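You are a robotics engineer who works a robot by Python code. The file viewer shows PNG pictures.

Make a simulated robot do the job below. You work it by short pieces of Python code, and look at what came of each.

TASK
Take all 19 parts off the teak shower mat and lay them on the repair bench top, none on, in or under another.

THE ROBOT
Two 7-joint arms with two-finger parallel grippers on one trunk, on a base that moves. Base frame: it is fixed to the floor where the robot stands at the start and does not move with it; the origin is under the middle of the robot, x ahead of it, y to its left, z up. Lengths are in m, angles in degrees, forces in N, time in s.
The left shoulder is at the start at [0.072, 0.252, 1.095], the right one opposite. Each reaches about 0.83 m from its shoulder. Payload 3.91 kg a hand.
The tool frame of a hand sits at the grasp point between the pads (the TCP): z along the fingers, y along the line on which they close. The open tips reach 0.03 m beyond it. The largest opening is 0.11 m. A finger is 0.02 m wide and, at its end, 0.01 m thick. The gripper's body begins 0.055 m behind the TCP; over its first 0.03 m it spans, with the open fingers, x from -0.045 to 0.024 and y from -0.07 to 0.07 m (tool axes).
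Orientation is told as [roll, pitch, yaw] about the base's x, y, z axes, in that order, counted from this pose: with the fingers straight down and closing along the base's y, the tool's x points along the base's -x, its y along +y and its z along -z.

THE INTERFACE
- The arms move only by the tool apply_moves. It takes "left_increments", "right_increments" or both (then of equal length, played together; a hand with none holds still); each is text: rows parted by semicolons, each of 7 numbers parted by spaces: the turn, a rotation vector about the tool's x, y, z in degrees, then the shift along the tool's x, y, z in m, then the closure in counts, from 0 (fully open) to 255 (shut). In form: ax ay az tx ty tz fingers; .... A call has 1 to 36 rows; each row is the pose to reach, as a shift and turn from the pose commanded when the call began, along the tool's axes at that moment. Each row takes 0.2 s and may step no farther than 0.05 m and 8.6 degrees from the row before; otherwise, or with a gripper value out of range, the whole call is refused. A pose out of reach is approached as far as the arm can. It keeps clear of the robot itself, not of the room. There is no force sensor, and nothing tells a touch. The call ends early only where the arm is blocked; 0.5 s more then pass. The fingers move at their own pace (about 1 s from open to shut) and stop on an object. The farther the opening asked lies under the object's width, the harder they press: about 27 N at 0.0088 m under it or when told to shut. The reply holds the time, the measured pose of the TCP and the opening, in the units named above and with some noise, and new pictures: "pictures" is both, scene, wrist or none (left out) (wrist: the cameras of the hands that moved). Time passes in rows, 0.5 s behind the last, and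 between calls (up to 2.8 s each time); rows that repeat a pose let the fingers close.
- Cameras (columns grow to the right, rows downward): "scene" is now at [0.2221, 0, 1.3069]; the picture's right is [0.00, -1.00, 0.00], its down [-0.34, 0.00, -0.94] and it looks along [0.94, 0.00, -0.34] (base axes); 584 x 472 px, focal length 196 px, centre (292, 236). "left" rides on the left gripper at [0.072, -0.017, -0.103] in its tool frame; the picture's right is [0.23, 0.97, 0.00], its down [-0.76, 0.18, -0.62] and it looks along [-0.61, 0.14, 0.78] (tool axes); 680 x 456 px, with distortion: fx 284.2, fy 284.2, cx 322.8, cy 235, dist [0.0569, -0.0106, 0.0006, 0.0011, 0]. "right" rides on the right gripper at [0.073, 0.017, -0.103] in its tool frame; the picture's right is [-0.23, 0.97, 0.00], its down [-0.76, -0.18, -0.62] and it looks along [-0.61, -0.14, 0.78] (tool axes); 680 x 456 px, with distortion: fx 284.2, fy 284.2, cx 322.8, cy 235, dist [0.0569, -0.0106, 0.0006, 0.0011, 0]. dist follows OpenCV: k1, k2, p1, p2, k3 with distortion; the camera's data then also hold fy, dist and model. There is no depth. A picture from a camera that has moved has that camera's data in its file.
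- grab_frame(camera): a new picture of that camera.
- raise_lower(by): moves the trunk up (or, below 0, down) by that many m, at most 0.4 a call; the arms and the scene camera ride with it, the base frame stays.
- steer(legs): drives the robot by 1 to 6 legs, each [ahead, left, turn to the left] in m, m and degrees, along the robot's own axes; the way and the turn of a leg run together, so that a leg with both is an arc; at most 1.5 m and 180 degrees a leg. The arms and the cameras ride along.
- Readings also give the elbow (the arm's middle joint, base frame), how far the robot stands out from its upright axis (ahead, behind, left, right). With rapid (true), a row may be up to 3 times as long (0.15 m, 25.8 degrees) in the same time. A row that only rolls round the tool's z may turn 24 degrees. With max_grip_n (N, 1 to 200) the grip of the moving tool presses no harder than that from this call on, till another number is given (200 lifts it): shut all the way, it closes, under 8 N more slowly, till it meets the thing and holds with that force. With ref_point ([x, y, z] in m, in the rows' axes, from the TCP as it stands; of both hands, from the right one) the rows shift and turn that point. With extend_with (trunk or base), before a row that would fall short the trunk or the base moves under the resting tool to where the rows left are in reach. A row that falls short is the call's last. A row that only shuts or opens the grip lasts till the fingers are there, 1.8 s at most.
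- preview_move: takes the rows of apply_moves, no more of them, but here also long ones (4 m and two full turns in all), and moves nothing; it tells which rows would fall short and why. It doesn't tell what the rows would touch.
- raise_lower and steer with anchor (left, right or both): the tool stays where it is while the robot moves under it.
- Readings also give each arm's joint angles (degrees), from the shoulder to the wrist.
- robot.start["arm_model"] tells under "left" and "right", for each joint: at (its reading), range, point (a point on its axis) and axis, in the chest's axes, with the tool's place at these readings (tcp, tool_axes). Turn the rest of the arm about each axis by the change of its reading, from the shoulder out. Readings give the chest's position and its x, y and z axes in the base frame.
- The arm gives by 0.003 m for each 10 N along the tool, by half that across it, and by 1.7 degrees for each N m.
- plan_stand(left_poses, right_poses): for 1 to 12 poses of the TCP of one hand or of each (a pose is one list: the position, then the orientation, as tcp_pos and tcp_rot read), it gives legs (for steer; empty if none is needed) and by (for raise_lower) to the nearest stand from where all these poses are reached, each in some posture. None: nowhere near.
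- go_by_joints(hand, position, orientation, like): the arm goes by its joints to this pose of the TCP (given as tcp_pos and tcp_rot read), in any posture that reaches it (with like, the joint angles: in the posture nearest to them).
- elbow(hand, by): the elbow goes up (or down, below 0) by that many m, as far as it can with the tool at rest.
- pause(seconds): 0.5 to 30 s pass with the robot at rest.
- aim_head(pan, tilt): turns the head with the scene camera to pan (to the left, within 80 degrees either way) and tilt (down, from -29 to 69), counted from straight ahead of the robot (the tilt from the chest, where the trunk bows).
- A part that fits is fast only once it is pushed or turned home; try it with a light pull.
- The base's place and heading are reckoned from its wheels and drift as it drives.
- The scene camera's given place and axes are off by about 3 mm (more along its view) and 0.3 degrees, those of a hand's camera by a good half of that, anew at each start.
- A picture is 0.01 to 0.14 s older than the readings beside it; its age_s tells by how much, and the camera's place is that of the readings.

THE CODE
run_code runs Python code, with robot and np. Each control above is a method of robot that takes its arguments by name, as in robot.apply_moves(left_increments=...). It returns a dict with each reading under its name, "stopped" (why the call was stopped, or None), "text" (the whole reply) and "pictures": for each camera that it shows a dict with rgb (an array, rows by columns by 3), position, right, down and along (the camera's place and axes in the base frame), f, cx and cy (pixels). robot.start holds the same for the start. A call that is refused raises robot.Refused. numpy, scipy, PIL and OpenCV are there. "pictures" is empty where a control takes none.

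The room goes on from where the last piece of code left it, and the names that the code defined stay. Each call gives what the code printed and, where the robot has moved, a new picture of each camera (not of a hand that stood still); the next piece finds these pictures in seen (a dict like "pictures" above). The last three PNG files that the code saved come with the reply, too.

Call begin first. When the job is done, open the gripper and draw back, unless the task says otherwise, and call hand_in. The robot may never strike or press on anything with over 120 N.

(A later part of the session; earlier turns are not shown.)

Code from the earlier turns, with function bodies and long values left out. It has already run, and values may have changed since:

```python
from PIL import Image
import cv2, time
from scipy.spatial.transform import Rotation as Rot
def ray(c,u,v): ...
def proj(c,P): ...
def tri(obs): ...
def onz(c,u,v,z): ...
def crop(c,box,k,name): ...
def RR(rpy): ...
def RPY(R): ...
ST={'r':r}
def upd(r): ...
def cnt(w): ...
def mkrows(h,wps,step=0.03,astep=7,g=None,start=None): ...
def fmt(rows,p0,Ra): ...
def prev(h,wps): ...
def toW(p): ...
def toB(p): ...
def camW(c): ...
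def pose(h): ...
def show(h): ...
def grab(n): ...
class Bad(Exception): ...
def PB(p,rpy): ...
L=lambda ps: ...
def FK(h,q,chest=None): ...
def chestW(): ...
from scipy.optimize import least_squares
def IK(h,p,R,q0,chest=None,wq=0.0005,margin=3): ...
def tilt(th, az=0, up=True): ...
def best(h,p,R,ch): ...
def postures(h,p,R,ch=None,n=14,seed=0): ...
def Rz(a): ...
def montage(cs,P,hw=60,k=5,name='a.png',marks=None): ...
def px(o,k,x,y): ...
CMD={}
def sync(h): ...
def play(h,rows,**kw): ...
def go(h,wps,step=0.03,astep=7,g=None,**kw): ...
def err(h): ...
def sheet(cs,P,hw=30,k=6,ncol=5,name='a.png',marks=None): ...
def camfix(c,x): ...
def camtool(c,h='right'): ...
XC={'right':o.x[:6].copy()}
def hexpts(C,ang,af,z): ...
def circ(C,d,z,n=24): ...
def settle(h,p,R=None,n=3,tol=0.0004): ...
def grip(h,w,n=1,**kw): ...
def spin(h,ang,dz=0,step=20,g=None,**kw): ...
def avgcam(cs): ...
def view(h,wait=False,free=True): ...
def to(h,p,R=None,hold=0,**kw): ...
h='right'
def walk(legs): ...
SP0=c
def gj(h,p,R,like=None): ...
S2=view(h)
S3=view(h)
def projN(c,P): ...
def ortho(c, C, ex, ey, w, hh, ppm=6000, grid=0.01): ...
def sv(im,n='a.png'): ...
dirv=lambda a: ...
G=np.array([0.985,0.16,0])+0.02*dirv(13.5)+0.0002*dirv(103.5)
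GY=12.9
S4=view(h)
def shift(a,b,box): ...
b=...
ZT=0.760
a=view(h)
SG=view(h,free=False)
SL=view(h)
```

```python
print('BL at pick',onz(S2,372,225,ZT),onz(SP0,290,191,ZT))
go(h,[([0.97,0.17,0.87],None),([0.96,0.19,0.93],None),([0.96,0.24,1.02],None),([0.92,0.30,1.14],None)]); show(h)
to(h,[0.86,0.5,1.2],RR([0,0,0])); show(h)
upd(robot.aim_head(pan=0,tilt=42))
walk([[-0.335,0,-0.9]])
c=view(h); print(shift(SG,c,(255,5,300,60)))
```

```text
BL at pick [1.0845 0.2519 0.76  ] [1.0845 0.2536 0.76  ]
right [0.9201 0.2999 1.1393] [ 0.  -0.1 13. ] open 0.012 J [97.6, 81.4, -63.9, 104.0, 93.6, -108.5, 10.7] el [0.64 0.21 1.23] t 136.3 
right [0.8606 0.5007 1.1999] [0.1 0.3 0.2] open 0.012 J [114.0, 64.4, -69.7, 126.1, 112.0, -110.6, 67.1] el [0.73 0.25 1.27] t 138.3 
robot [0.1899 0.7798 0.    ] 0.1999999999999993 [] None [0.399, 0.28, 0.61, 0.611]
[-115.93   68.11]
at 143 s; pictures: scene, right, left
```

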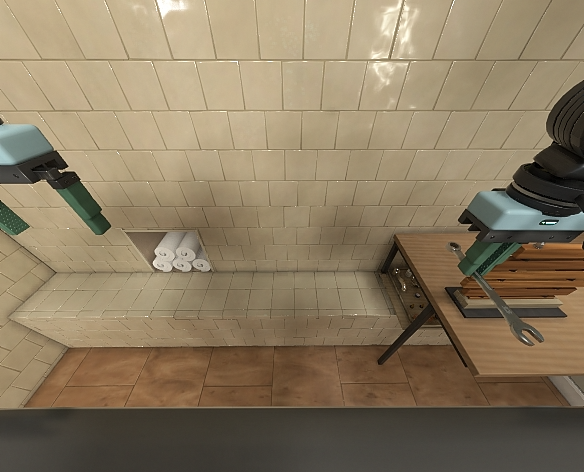

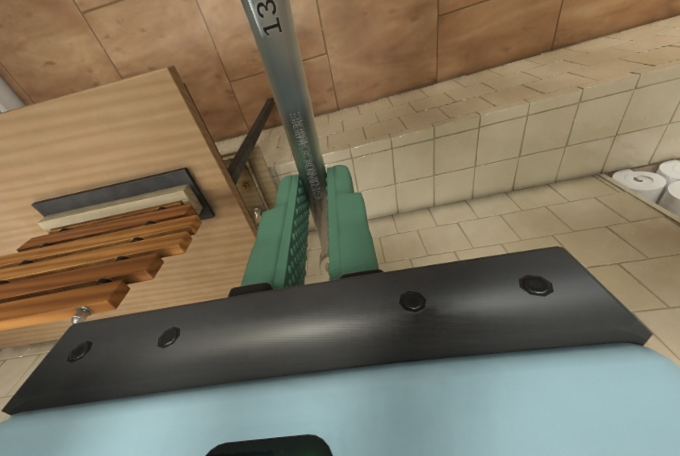

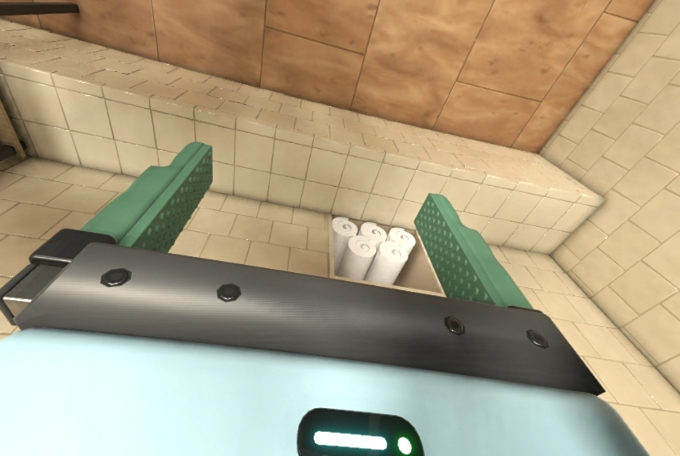

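```python
walk([[0,-0.72,0]])
show('right');show('left')
to(h,[0.62,-0.12,1.17],RR([0,0,0])); show(h)
```

```text
robot [0.1931 0.044  0.    ] 0.40000000000000036 [] None [0.4, 0.28, 0.611, 0.611]
right [ 0.5268 -0.2424  1.1993] [-0.2 -0.2 -0.1] open 0.012 J [114.1, 64.4, -69.5, 126.2, 111.9, -110.7, 67.2] el [ 0.39 -0.49  1.27] t 151.1 
left [0.5396 0.3781 1.2706] [-0.1 -0.1  0.5] open 0.1101 J [135.0, 64.9, -84.4, 113.4, -62.8, 114.4, -124.9] el [0.37 0.58 1.32] t 151.1 
right [ 0.6196 -0.1196  1.171 ] [-0.2 -0.2 -0.1] open 0.012 J [115.7, 39.4, -82.3, 107.7, 103.4, -101.6, 70.9] el [ 0.49 -0.39  1.29] t 152.7
at 153 s; pictures: scene, right, left
```

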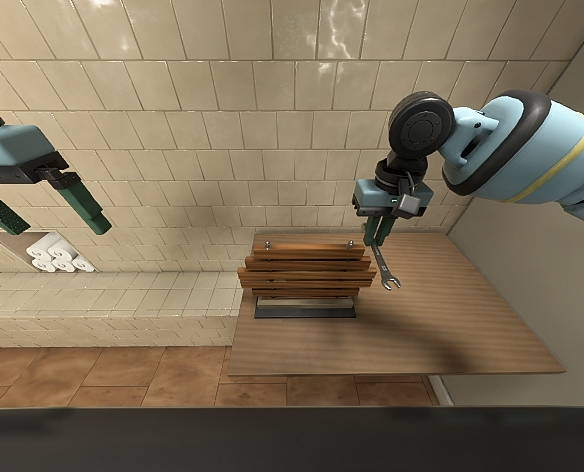

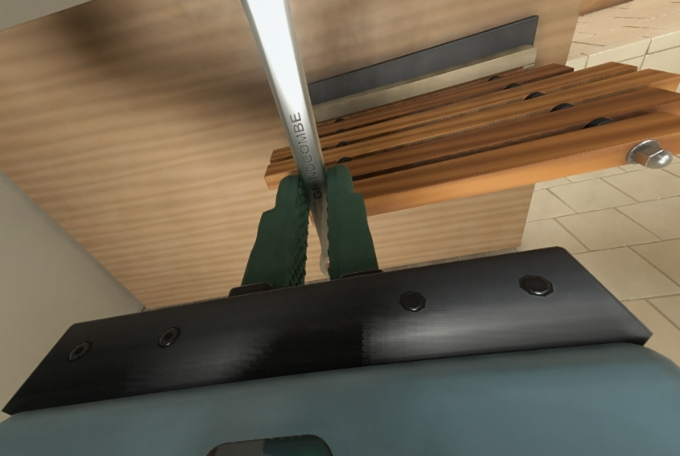

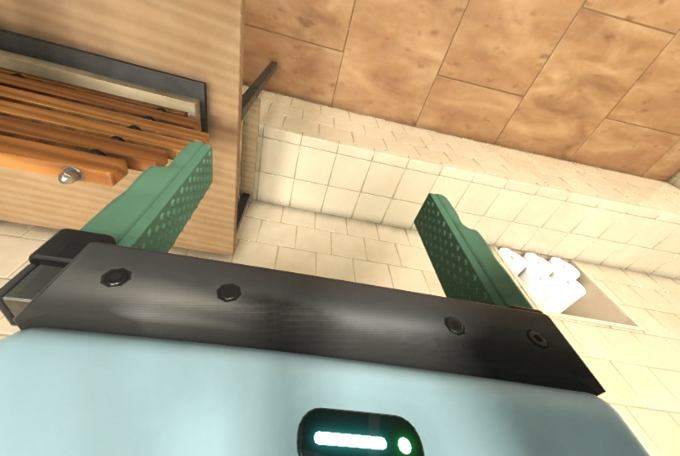

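```python
E=[]
def tov(h,p,R,**kw):
    to(h,p,R,**kw); e=err(h); E.append(np.r_[e[0],e[1]]); return view(h)
VR=[];VL=[]
for p,y in [([0.68,-0.15,1.135],0),([0.66,-0.11,1.135],70),([0.69,-0.14,1.135],130),([0.69,-0.07,1.135],180)]:
    VR.append(tov(h,p,Rz(y),astep=8))
show(h)
for p,y in [([0.69,0.07,1.135],180),([0.65,0.10,1.135],110),([0.66,0.08,1.135],50),([0.68,0.07,1.135],0)]:
    VL.append(tov(h,p,Rz(y),astep=8))
show(h); print(np.mean(E,0))
OR_=sheet(VR,[0.689,-0.112,1.06],hw=35,k=5,ncol=4,name='a.png'); OL_=sheet(VL,[0.689,0.112,1.06],hw=35,k=5,ncol=4,name='b.png')
```

```text
right [ 0.6879 -0.0708  1.135 ] [  0.2  -0.1 179.9] open 0.012 J [108.8, 26.9, -80.5, 90.2, 94.3, -101.8, -115.3] el [ 0.53 -0.33  1.26] t 159.6 
right [0.6798 0.0684 1.137 ] [ 0.1 -0.1 -0.1] open 0.012 J [112.8, 6.1, -85.8, 76.0, 97.2, -96.9, 71.3] el [ 0.55 -0.21  1.29] t 167.2 
[-0.9    -0.85    0.675  -0.0025  0.0013 -0.05  ]
at 167 s; pictures: scene, right, a.png, b.png
```

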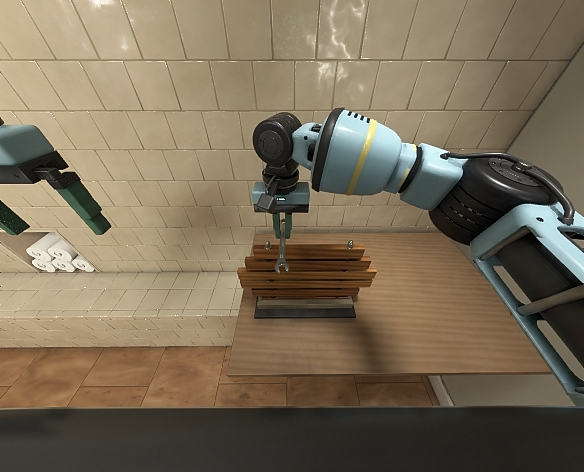

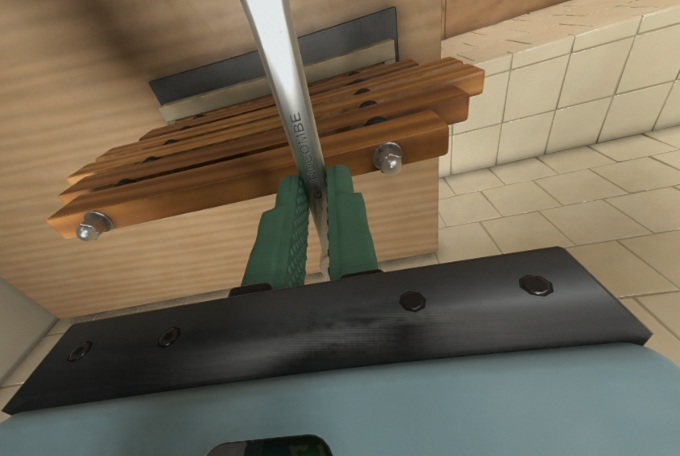

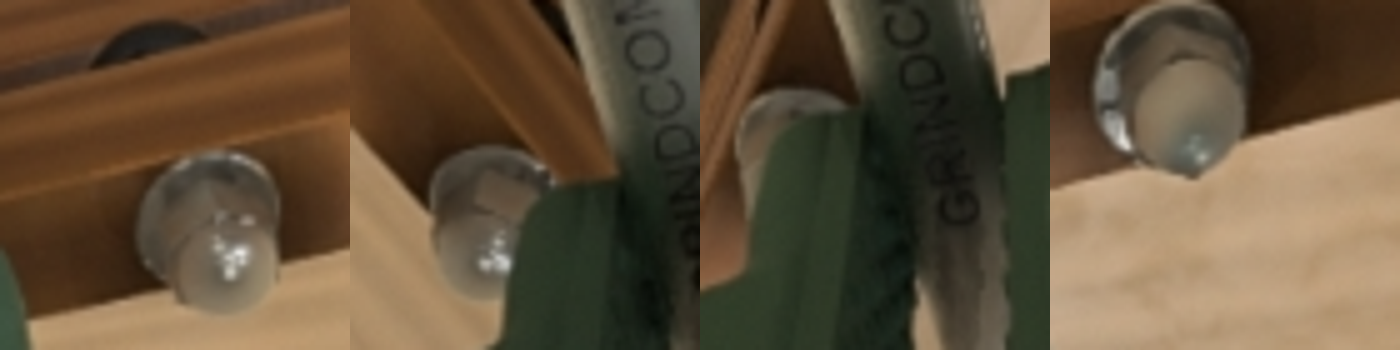

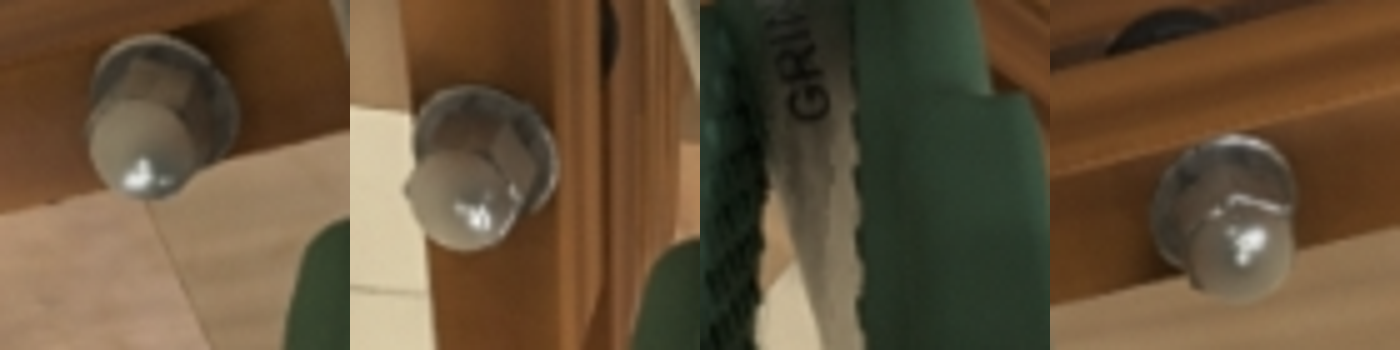

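```python
m=np.mean(E,0)[:3]/1000
dR=tri([(VR[i],)+px(OR_[i],5,*xy) for i,xy in ((0,(224,264)),(1,(138,252)),(3,(138,117)))]); wR=tri([(VR[i],)+px(OR_[i],5,*xy) for i,xy in ((0,(208,219)),(3,(122,80)))])
dL=tri([(VL[i],)+px(OL_[i],5,*xy) for i,xy in ((0,(141,149)),(1,(113,199)),(3,(190,251)))]); wL=tri([(VL[i],)+px(OL_[i],5,*xy) for i,xy in ((0,(163,103)),(1,(135,155)),(3,(174,204)))])
for t in (dR,wR,dL,wL): print(t[0]+m/2,t[1])
def fixoff(h,E):
    m=np.mean(E,0); CMD[h]=(CMD[h][0]+m[:3]/1000,Rot.from_rotvec(m[3:],degrees=True).as_matrix()@CMD[h][1]); print('offset',m.round(2)); E.clear()
fixoff(h,E)
to(h,[0.62,-0.28,1.17],Rz(90)); show(h)
XC['left']=np.zeros(6)
print(prev('left',[([0.66,0.15,1.2],Rz(0)),([0.68,0.115,1.13],Rz(0))]))
```

```text
[ 0.6983 -0.1081  1.065 ] [0.0005, 0.0005, 0.0001]
[ 0.6986 -0.108   1.0521] [0.0001, 0.0001]
[0.6953 0.1119 1.0669] [0.0003, 0.0003, 0.0004]
[0.6954 0.1122 1.0527] [0.0001, 0.0003, 0.0002]
offset [-0.9  -0.85  0.68 -0.    0.   -0.05]
right [ 0.6207 -0.2792  1.169 ] [ 0.3 -0.4 90.1] open 0.012 J [110.9, 61.1, -76.8, 108.0, 100.0, -107.2, -40.8] el [ 0.41 -0.48  1.26] t 170.3 
every row is in reach
at 170 s; pictures: scene, right
```

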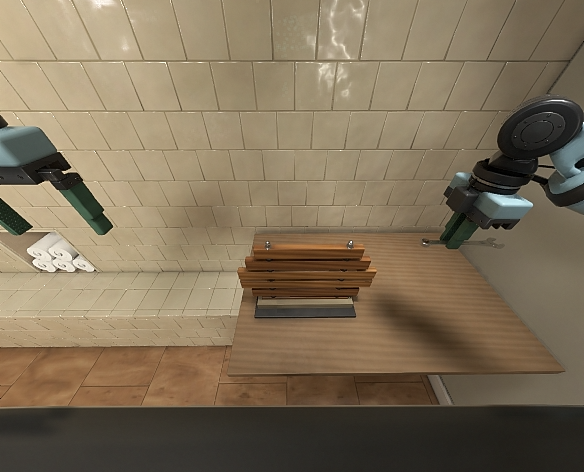

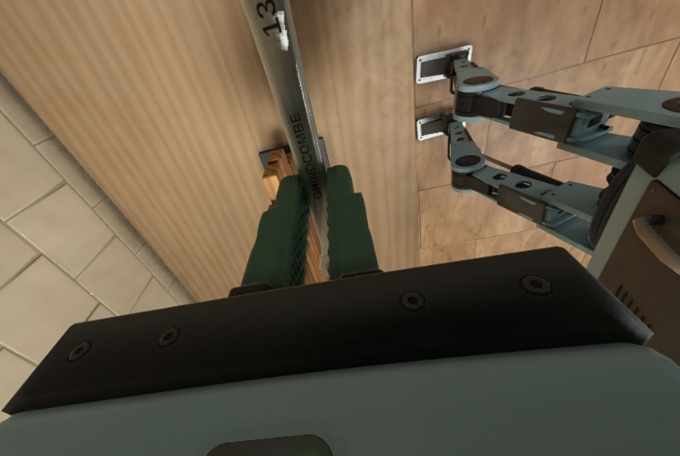

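```python
NR=np.array([0.6984,-0.108,1.0525]); NL=np.array([0.6953,0.112,1.0527])
L='left'; Rr='right'
to(L,[0.66,0.15,1.2],Rz(0)); LV=[]
for p,rpy in [([0.69,0.112,1.125],[0,0,0]),([0.67,0.09,1.14],[0,-15,10]),([0.69,0.13,1.13],[0,0,60]),([0.70,0.11,1.15],[0,0,120]),([0.695,0.112,1.12],[0,0,180]),([0.67,0.14,1.13],[0,0,150]),([0.69,0.10,1.125],[0,0,90]),([0.69,0.14,1.16],[0,0,20])]:
    LV.append(tov(L,p,RR(rpy),astep=8))
show(L); mL=np.mean(E,0); fixoff(L,E)
OLL=sheet(LV,NL+[0,0,0.007],hw=35,k=5,ncol=4,name='a.png')
im=Image.fromarray(LV[4]['rgb'])
a=im.crop((165,125,245,205)).resize((640,640),Image.BICUBIC); b=im.crop((390,170,470,250)).resize((640,640),Image.BICUBIC)
Image.fromarray(np.hstack([np.array(a),np.array(b)])).save('b.png')
```

```text
left [0.6898 0.1409 1.1594] [-0.   0.1 19.7] open 0.1101 J [121.4, 22.4, -95.4, 85.6, -74.0, 92.6, -97.9] el [0.52 0.4  1.33] t 186.4 
offset [ 0.08  0.79 -0.3   0.07  0.09  0.02]
at 186 s; pictures: scene, left, a.png, b.png
```

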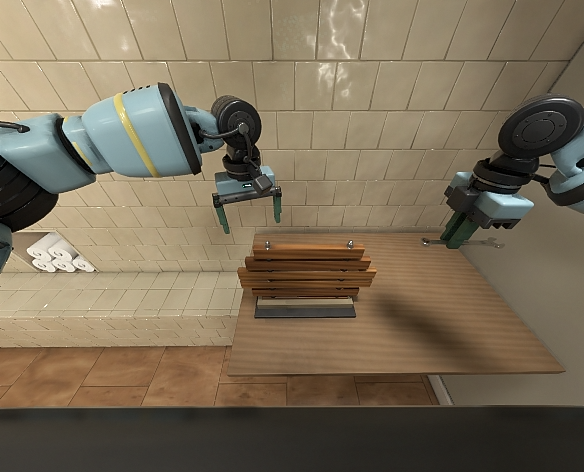

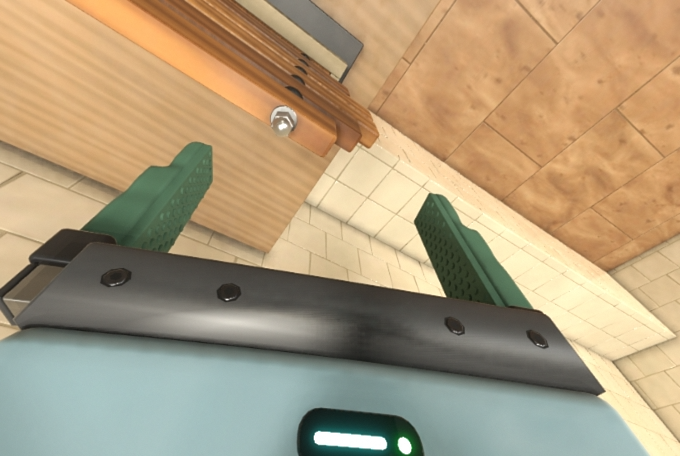

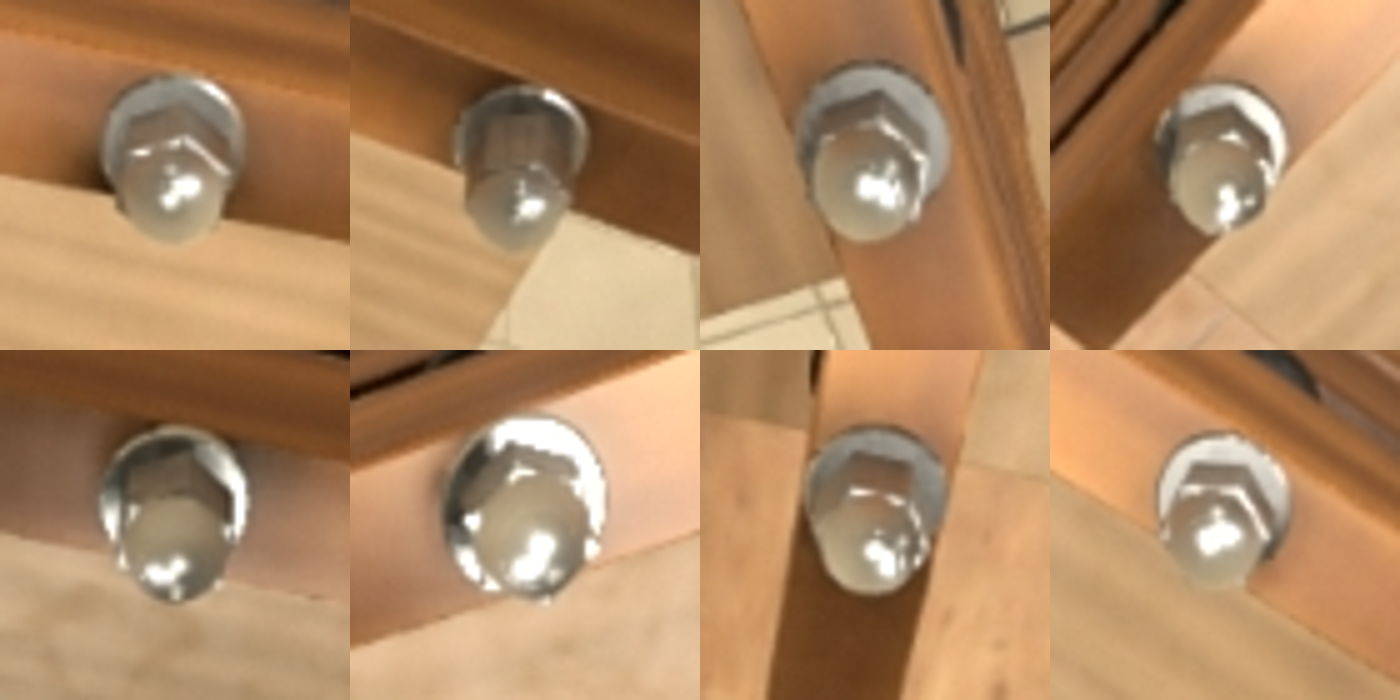

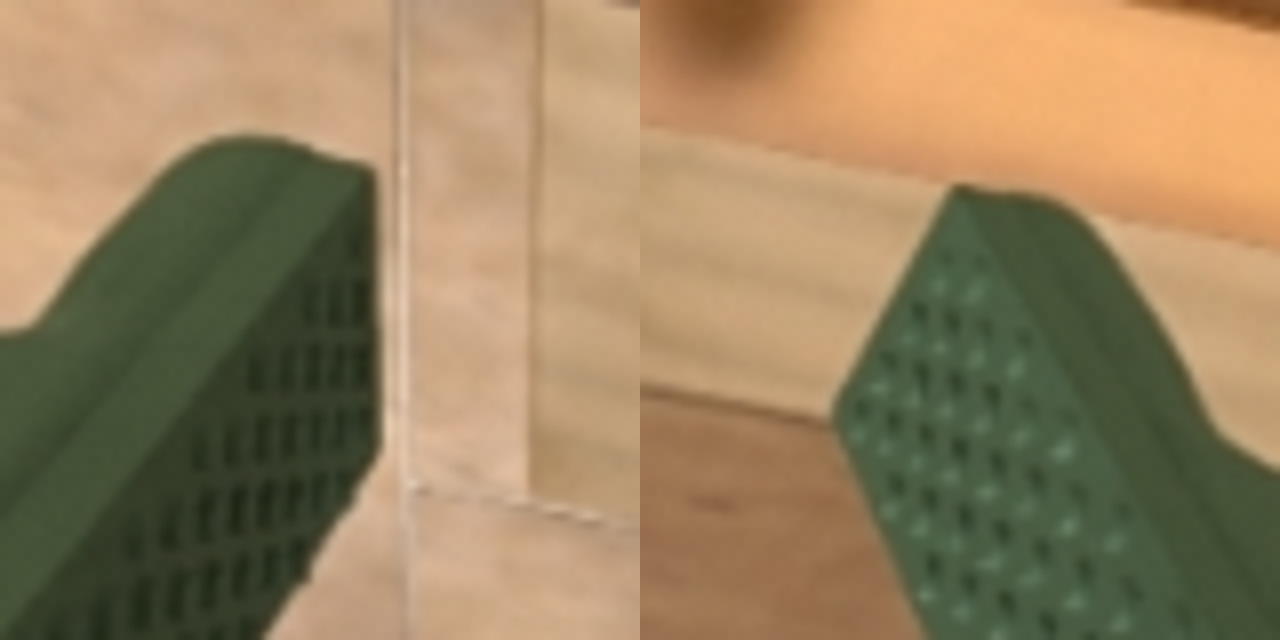

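```python
dmL=[(171,190),(166,204),(163,188),(169,187),(175,198),(182,188),(171,192),(163,189)]
wmL=[(173,143),(171,146),(174,135),(172,148),(176,147),(175,152),(177,146),(174,148)]
tipL=[px((390,170),8,955-640,183),px((165,125),8,377,168),px((390,170),8,830-640,415),px((165,125),8,385,452)]
cs=[dict(c,position=c['position']+mL[:3]/2000) for c in LV]
def f(x):
    e=[]
    for c,o,a,b in zip(cs,OLL,dmL,wmL):
        c2=camfix(c,x)
        e+=list(proj(c2,x[6:9])-px(o,5,*a))+list(proj(c2,x[9:12])-px(o,5,*b))
    c2=camfix(camtool(LV[4],L),x); p,R=LV[4]['tool']
    tips=[p+R@np.array([sx*0.0095,sy*0.055,0.03]) for sx in(1,-1) for sy in (1,-1)]
    for t,m in zip(tips,tipL): e+=list(2*(proj(c2,t)-m))
    return np.r_[e,x[:3]/0.003*0.5,x[3:6]/0.003*0.5]
o=least_squares(f,np.r_[np.zeros(6),NL+[0,0,0.014],NL],x_scale=0.001)
print(o.x,np.sqrt(np.mean(o.fun[:32]**2)),o.fun[32:40].round(1))
XC[L]=o.x[:6].copy(); LV2=[camfix(c,XC[L]) for c in cs]
ex,ey=np.array([0,-1.,0]),np.array([1.,0,0])
sv(np.vstack([np.hstack([ortho(c,[NL[0],NL[1],z],ex,ey,0.03,0.03,ppm=11000,grid=0.005) for c in (LV2[0],LV2[2],LV2[6],LV2[7])]) for z in (1.0535,1.0635)]))
```

```text
[0.0002 0.0002 0.0029 0.0007 0.002  0.0001 0.6954 0.1121 1.0664 0.6952
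 0.1118 1.0526] 0.6853966417135843 [-0.5  0.2  0.5 -0.3 -0.3 -0.2 -0.5  0.4]
at 186 s; pictures: a.png
```

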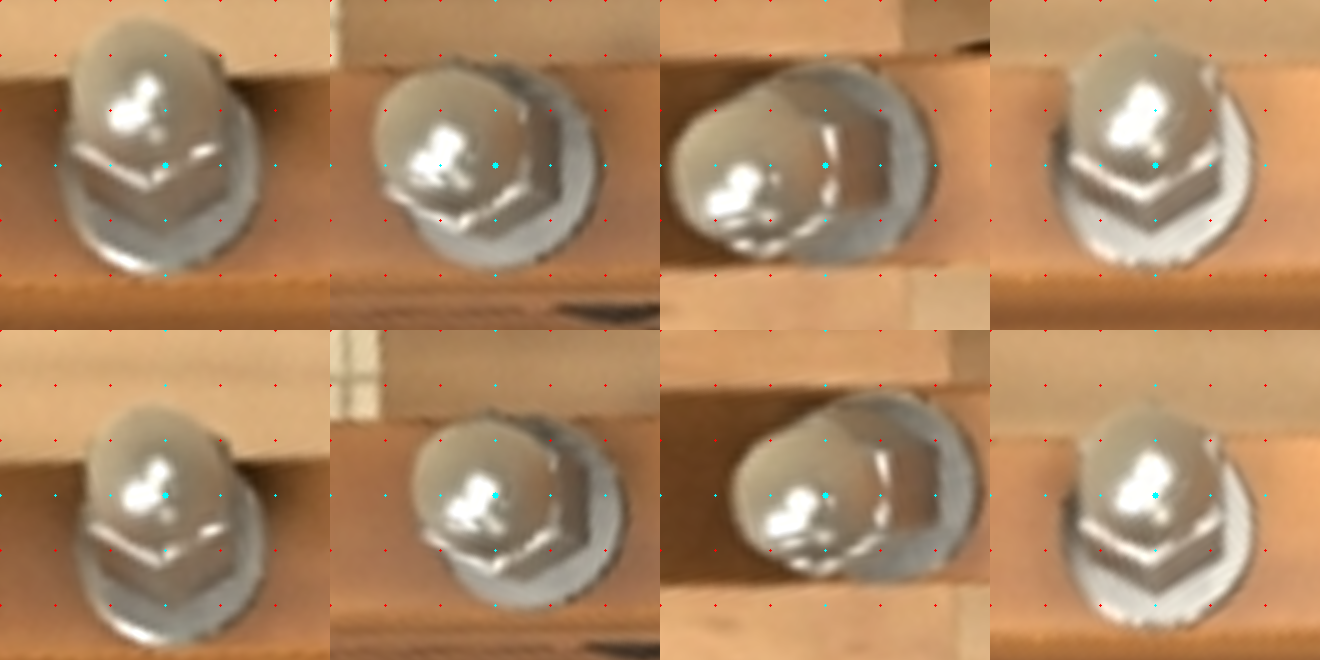

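```python
NL=np.array([0.6953,0.112,1.0526])
def lookpose(P,th,az,up=False,off=(0.02,0,0.11)):
    R=tilt(th,az,up); return np.array(P)-R@np.array(off),R
pL,RL=lookpose(NL+[-0.01,0,0.005],35,-90,off=(0.01,0,0.13)); print(pL,RPY(RL))
print(prev(L,[([0.69,0.25,1.18],Rz(-20)),(pL,RL)]))
pL2,RL2=lookpose(NL+[-0.01,0,0.005],55,-90,up=True,off=(0.01,0,0.13)); print(pL2,RPY(RL2))
print(prev(L,[([0.69,0.25,1.18],Rz(90)),(pL2,RL2)]))
JAW=np.array([0.100,0,0.0306])   # jaw centre, underside, in tool axes
def sp_pose(N,psi,back=0,side=0,zb=1.0555):
    R=Rz(180+psi-15); J=np.array([N[0],N[1],zb])-back*dirv(psi)+side*dirv(psi+90)
    return J-R@JAW,R
print(prev(h,[([0.58,-0.1,1.15],Rz(130)),sp_pose(NL,0,0.03,zb=1.11),sp_pose(NL,0,0.03),sp_pose(NL,0),sp_pose(NL,30),sp_pose(NL,60),sp_pose(NL,80)]))
```

```text
[0.6853 0.1784 1.1698] [  0. -35. -90.]
left hand would fall short: row 4, 5, 6 (row 4: joint 7 at its end (1 is at the shoulder); short by 0.003 m and 3.0 degrees; another posture of the arm reaches the last pose; with extend_with the robot looks for a place from which the rows are in reach)
[0.6853 0.2242 1.124 ] [ 0. 55. 90.]
every row is in reach
right hand would fall short: row 7, 8, 9, 10, 11, 12, 13, 14 (row 7: the arm would meet the other arm; short by 0.009 m and 0.0 degrees; another posture of the arm reaches the last pose; with extend_with the robot looks for a place from which the rows are in reach)
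at 186 s; pictures: scene
```

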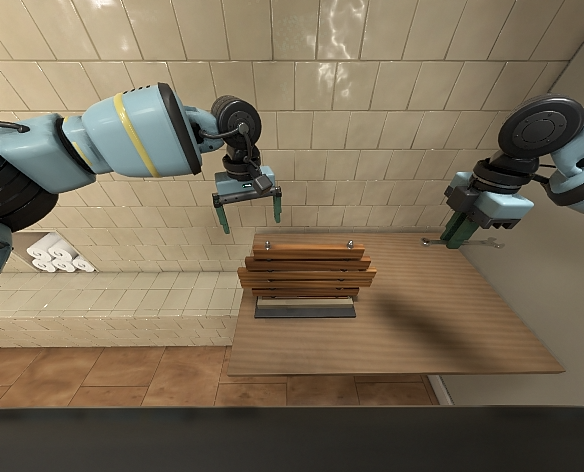

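```python
pL2,RL2=lookpose(NL+[-0.01,0,0.005],58,-105,up=True,off=(0.015,0,0.13)); print(pL2)
t=prev(L,[([0.69,0.25,1.18],Rz(75)),(pL2,RL2)]); print(t)
if t.startswith('every'):
    go(L,[([0.69,0.25,1.18],Rz(75)),(pL2,RL2)],g=255); show(L)
    t=prev(h,[([0.58,-0.1,1.15],Rz(130)),sp_pose(NL,0,0.03,zb=1.11),sp_pose(NL,0,0.03),sp_pose(NL,0),sp_pose(NL,30),sp_pose(NL,60),sp_pose(NL,80)]); print(t)
```

```text
[0.7159 0.2262 1.1138]
every row is in reach
left [0.7164 0.2261 1.1151] [-0.2 57.9 74.7] open 0.0001 J [99.5, 44.1, -85.3, 74.6, -36.7, 77.6, -81.6] el [0.48 0.51 1.22] t 190.3 
every row is in reach
at 190 s; pictures: scene, left
```

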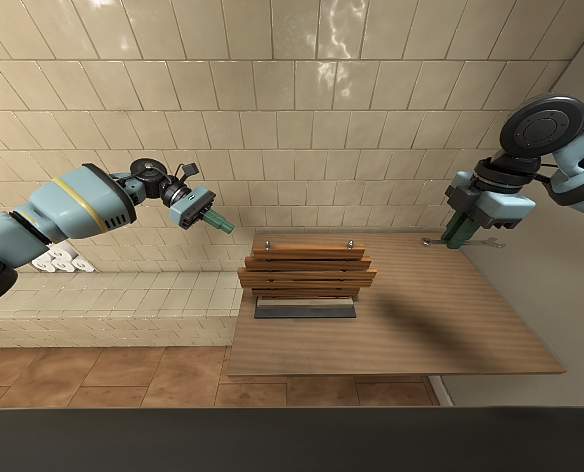

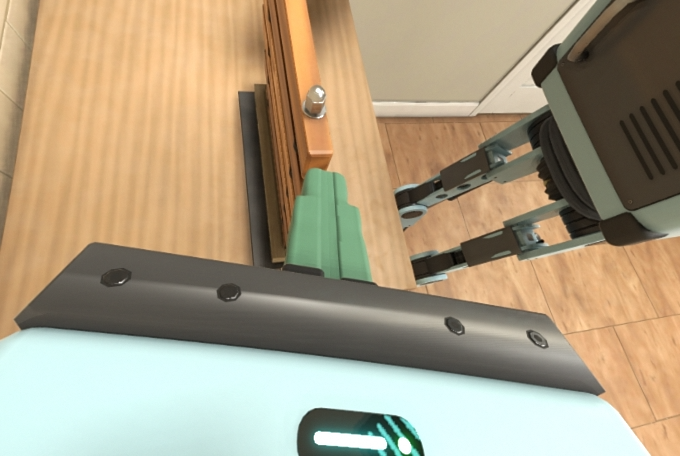

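```python
go(h,[([0.58,-0.1,1.15],Rz(130)),sp_pose(NL,0,0.03,zb=1.11)]); show(h)
to(h,*sp_pose(NL,0,0.03),step=0.015); print(err(h))
a=view(L)
pL3,RL3=lookpose(NL+[-0.01,0,0.005],80,-105,up=True,off=(0.025,0,0.12))
to(L,pL3,RL3); b=view(L); show(L)
def jawmarks(p,R):
    J=p+R@JAW; d=R@np.array([np.cos(np.radians(15)),-np.sin(np.radians(15)),0]); n=np.cross([0,0,1],d)
    return [J+d*t+n*sg*0.0067+[0,0,dz] for t in (-0.004,0,0.004,0.008) for sg in (1,-1) for dz in (0,0.006)]
Oj=sheet([a,b],NL+[-0.018,0,0.008],hw=50,k=7,ncol=2,marks=jawmarks(*CMD[h])+circ(NL,0.018,NL[2]))
Jc=CMD[h][0]+CMD[h][1]@JAW
sv(np.hstack([ortho(c,[Jc[0]+0.01,Jc[1],1.0615],ex,ey,0.05,0.07,ppm=11000,grid=0.005) for c in (a,b)]),'b.png')
```

```text
right [0.5681 0.1383 1.1404] [ -0.2  -0.1 165. ] open 0.012 J [111.0, -1.7, -80.2, 88.9, 96.8, -99.6, -72.7] el [ 0.55 -0.16  1.28] t 193.8 
(array([0.4, 0.4, 0.8]), array([ 0.12,  0.07, -0.  ]))
left [0.7182 0.2294 1.0548] [-1.3 80.3 73.8] open 0.0001 J [83.1, 40.6, -77.7, 63.1, -22.3, 82.4, -97.7] el [0.47 0.49 1.14] t 196.2
at 196 s; pictures: scene, right, left, a.png, b.png
```

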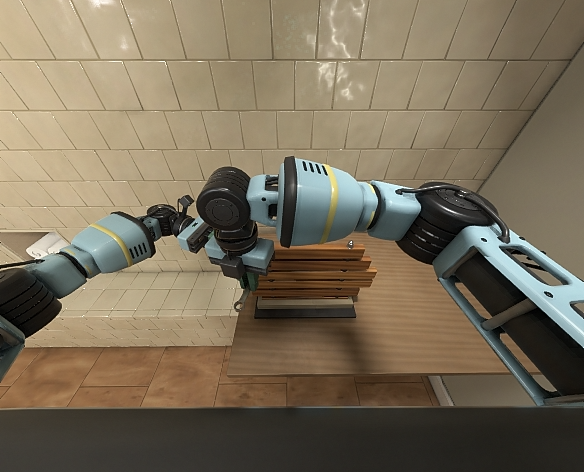

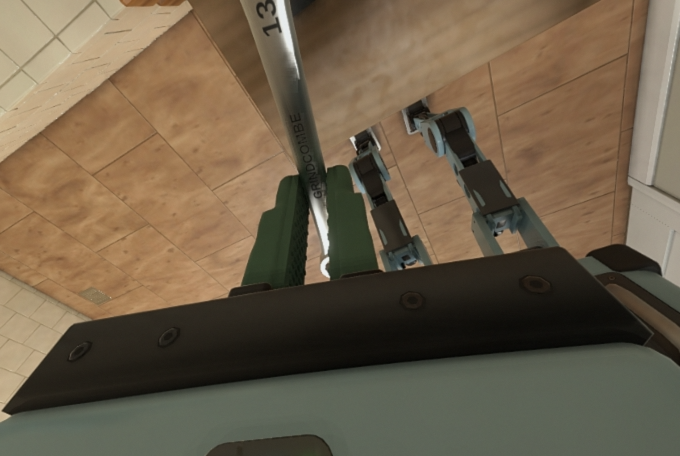

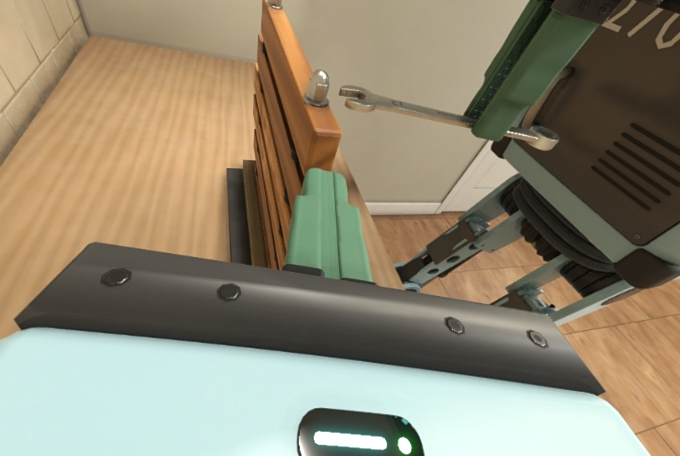

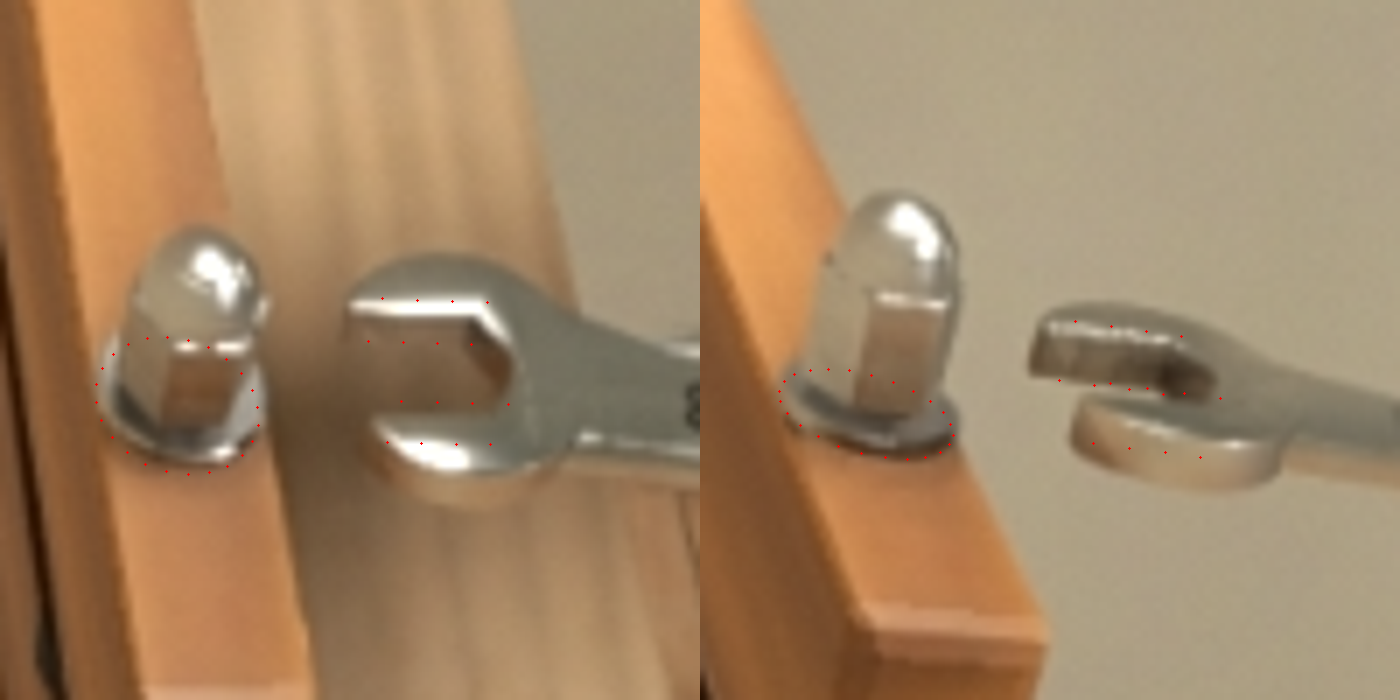

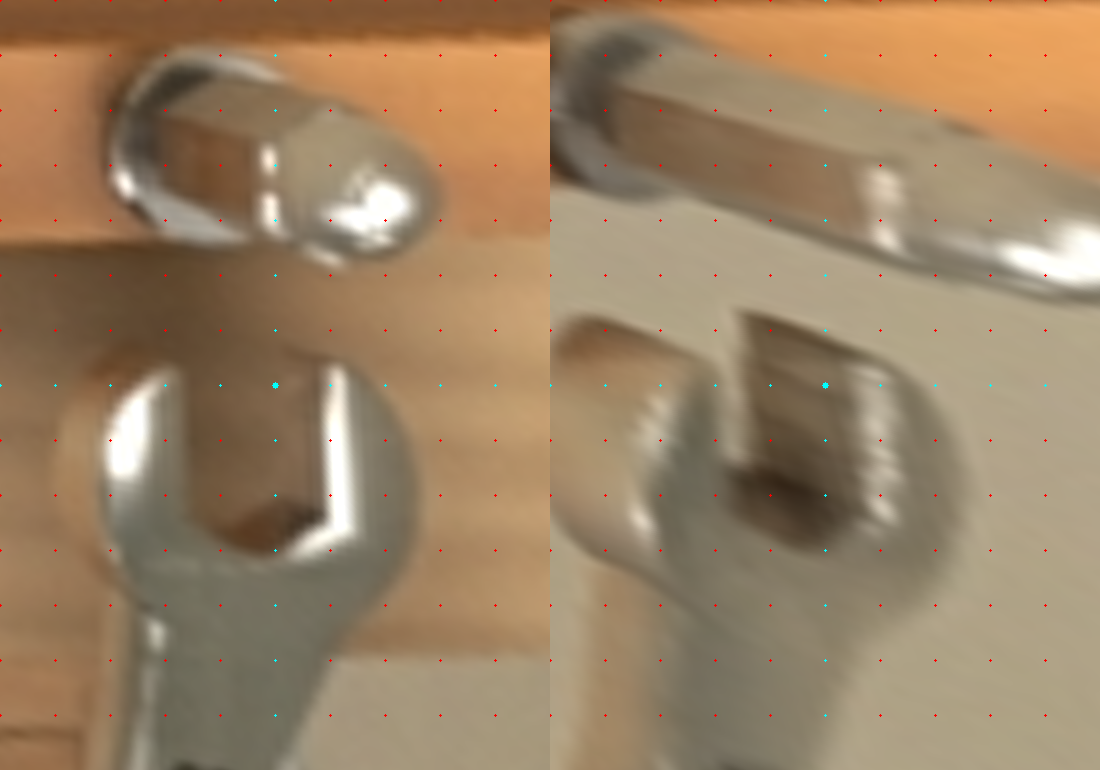

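```python
for n,pa,pb in [('flat top',(207,347),(210,299)),('flat bottom',(193,427),(183,412)),('far jaw top',(415,309),(405,330)),('near jaw top',(440,418),(445,402)),('far jaw tip top',(350,307),(338,328)),('dome',(203,285),(197,252))]:
    print(n,tri([(a,)+px(Oj[0],7,*pa),(b,)+px(Oj[1],7,*pb)]))
pL4,RL4=lookpose(NL+[-0.005,0,0.005],35,-125,up=True,off=(0.02,0,0.12)); print(pL4)
print(prev(L,[(pL2,RL2),(pL4,RL4)]))
pL5,RL5=lookpose(NL+[-0.005,0,0.005],45,-150,up=True,off=(0.02,0,0.12)); print(pL5)
print(prev(L,[(pL2,RL2),(pL5,RL5)]))
```

```text
flat top (array([0.6948, 0.1164, 1.0656]), [0.0001, 0.0001])
flat bottom (array([0.6949, 0.117 , 1.0551]), [0.0003, 0.0003])
far jaw top (array([0.67  , 0.1064, 1.0614]), [0.0003, 0.0003])
near jaw top (array([0.6692, 0.1197, 1.0605]), [0.0003, 0.0003])
far jaw tip top (array([0.6769, 0.1054, 1.0603]), [0.0002, 0.0002])
dome (array([0.6948, 0.11  , 1.067 ]), [0.0001, 0.0001])
[0.7392 0.1818 1.1444]
every row is in reach
[0.776  0.1615 1.1283]
left hand would fall short: row 5 (row 5: joint 6 at its end (1 is at the shoulder); short by 0.027 m and 14.0 degrees; no clear posture reaches the last pose from here; it does with the base 0.1 m ahead and 0.0 to the left; it does with the tool turned by [1.0, -26.0, 15.0] degrees about the base axes; with extend_with the robot looks for a place from which the rows are in reach)
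at 196 s; pictures: scene
```

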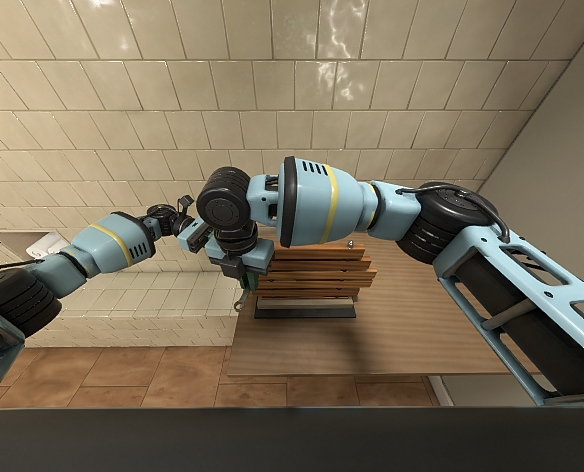

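```python
JAW=np.array([0.100,0,0.0306])+CMD[h][1].T@np.array([0,0.0025,0]); print(JAW)
to(h,*sp_pose(NL,0,0.022,zb=1.058),step=0.004); print(err(h))
go(L,[(pL2,RL2),(pL4,RL4)]); a=view(L); show(L)
Jc=CMD[h][0]+CMD[h][1]@JAW
sv(np.hstack([ortho(a,[NL[0]-0.01,NL[1],z],ex,ey,0.04,0.06,ppm=14000,grid=0.005) for z in (1.064,1.0655)]),'b.png')
```

```text
[ 0.0994 -0.0024  0.0306]
(array([ 0.3, -0.1,  1. ]), array([ 0.12,  0.07, -0.1 ]))
left [0.7392 0.181  1.1443] [ 0.1 35.  55.2] open 0.0001 J [110.9, 25.0, -90.6, 58.6, -50.8, 95.3, -88.3] el [0.53 0.41 1.27] t 199.3
at 199 s; pictures: scene, right, left, b.png
```

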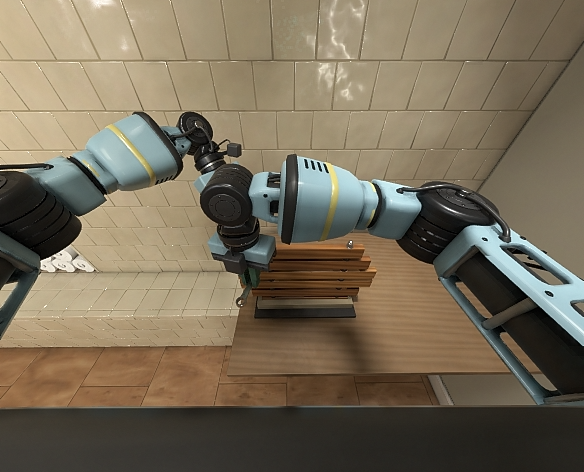

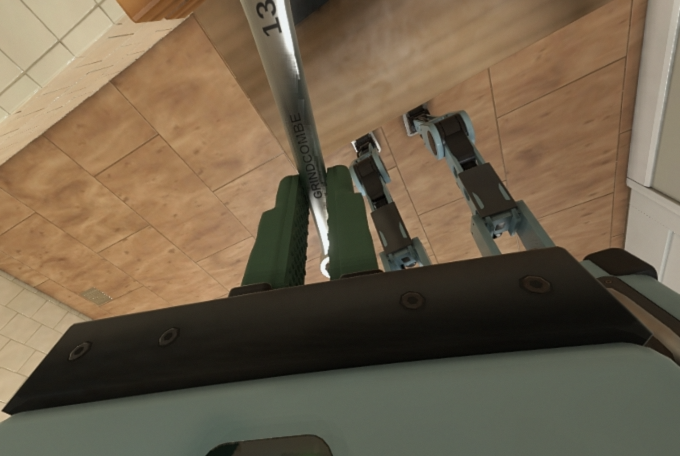

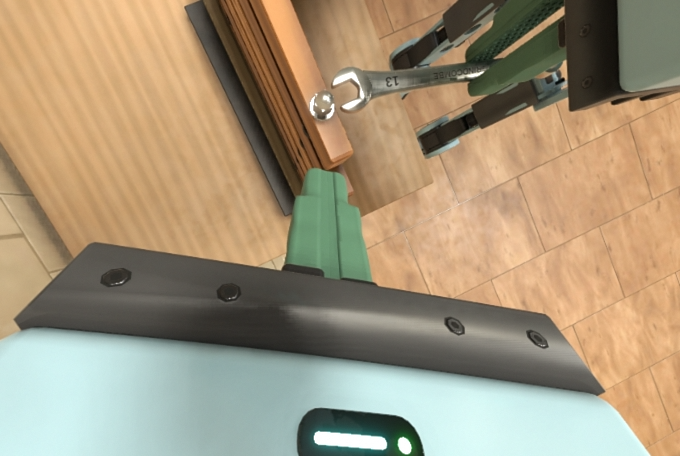

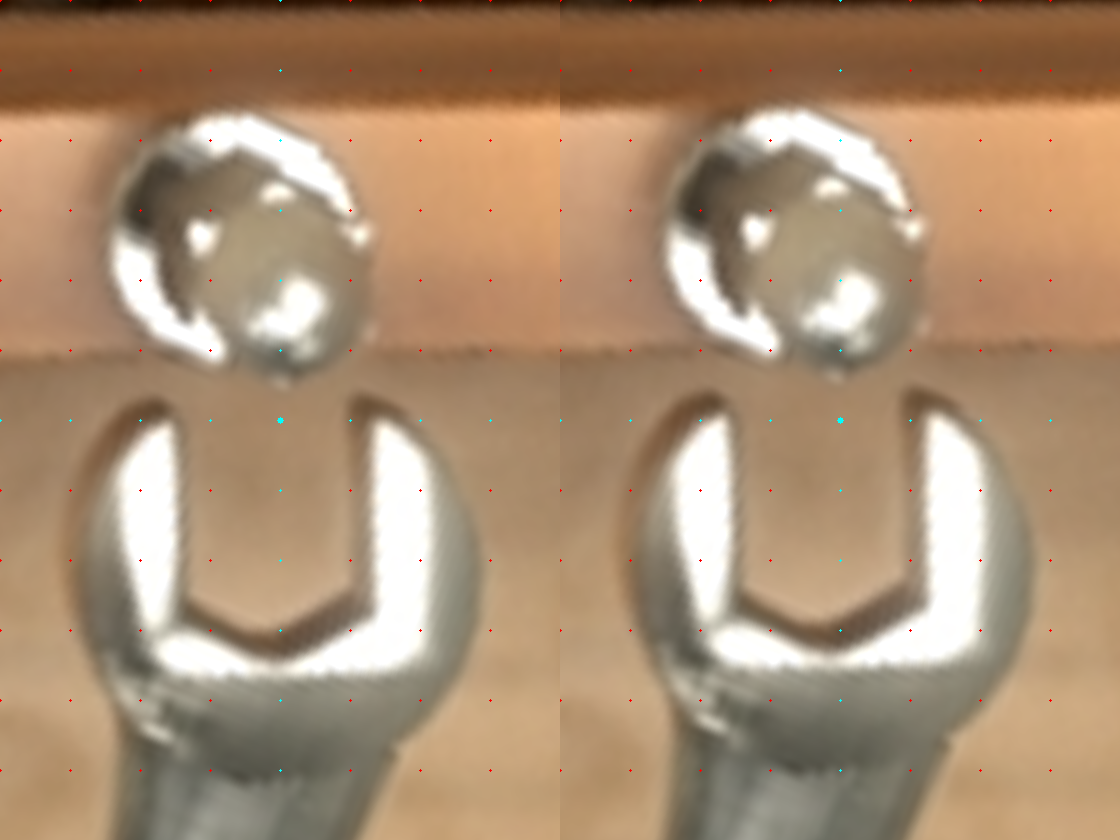

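```python
JAW=JAW+CMD[h][1].T@np.array([0.0028,0,0]); print(JAW)
to(h,*sp_pose(NL,0,0.008,zb=1.058),step=0.002); print(err(h)); a=view(L)
ok=np.abs(err(h)[0]).max()<2.5
if ok: to(h,*sp_pose(NL,0,0.0,zb=1.058),step=0.002); print(err(h))
b=view(L)
sv(np.hstack([ortho(c,[NL[0]-0.01,NL[1],1.064],ex,ey,0.04,0.06,ppm=14000,grid=0.005) for c in (a,b)]),'b.png')
```

```text
[ 0.1021 -0.0031  0.0306]
(array([-0.1, -0.5,  0.4]), array([ 0.12,  0.07, -0.  ]))
(array([0.3, 1.8, 1.3]), array([ 0.12,  0.07, -0.  ]))
at 202 s; pictures: scene, right, b.png
```

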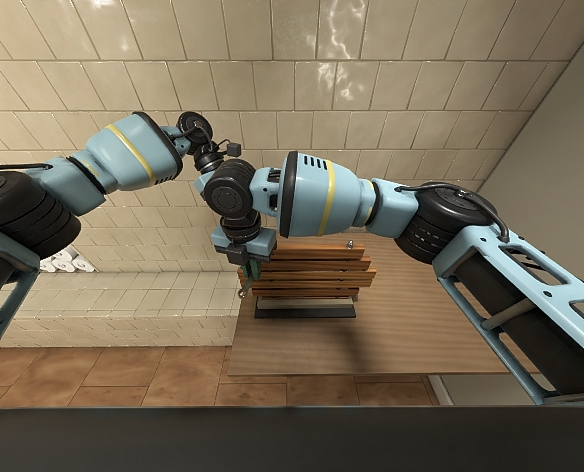

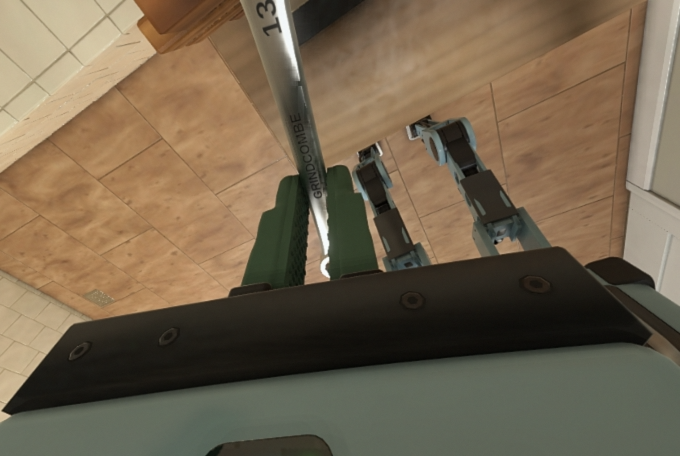

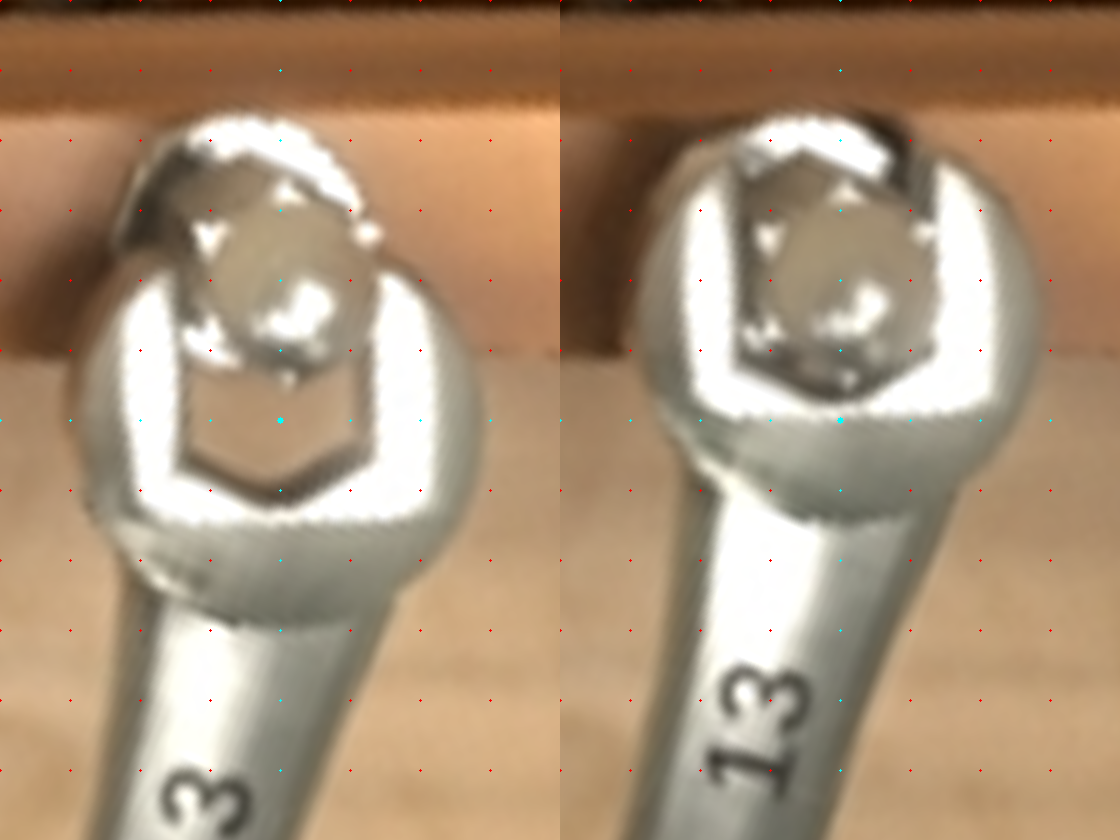

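```python
JAW=JAW-CMD[h][1].T@np.array([0.0012,0,0])
to(h,*sp_pose(NL,0,0.0,zb=1.058),step=0.002)
def turn(N,a0,a1,da=2.5,zb=1.058):
    n=int(np.ceil(abs(a1-a0)/da))
    play(h,[sp_pose(N,a0+(a1-a0)*i/n,zb=zb)+(255,) for i in range(1,n+1)])
ims=[];psi=0
for a1 in (5,10,15,20):
    turn(NL,psi,a1,1.25); psi=a1; e=err(h); print(psi,e,ST['r']['right_opening']); ims.append(view(L))
    if np.linalg.norm(e[0])>7: break
sv(np.hstack([ortho(c,[NL[0]-0.005,NL[1],1.064],ex,ey,0.035,0.06,ppm=10000,grid=0.005) for c in ims]),'b.png')
```

```text
5 (array([0. , 1.7, 0.4]), array([ 0.43,  0.13, -0.3 ])) 0.0124
10 (array([0.1, 2.8, 1. ]), array([ 0.43,  0.26, -0.3 ])) 0.0124
15 (array([-0.4,  1.8,  1. ]), array([ 0.3, -0.1, -0.4])) 0.0124
20 (array([-1.1,  0.9,  1.5]), array([ 0.48,  0.24, -0.  ])) 0.012
at 208 s; pictures: scene, right, b.png
```

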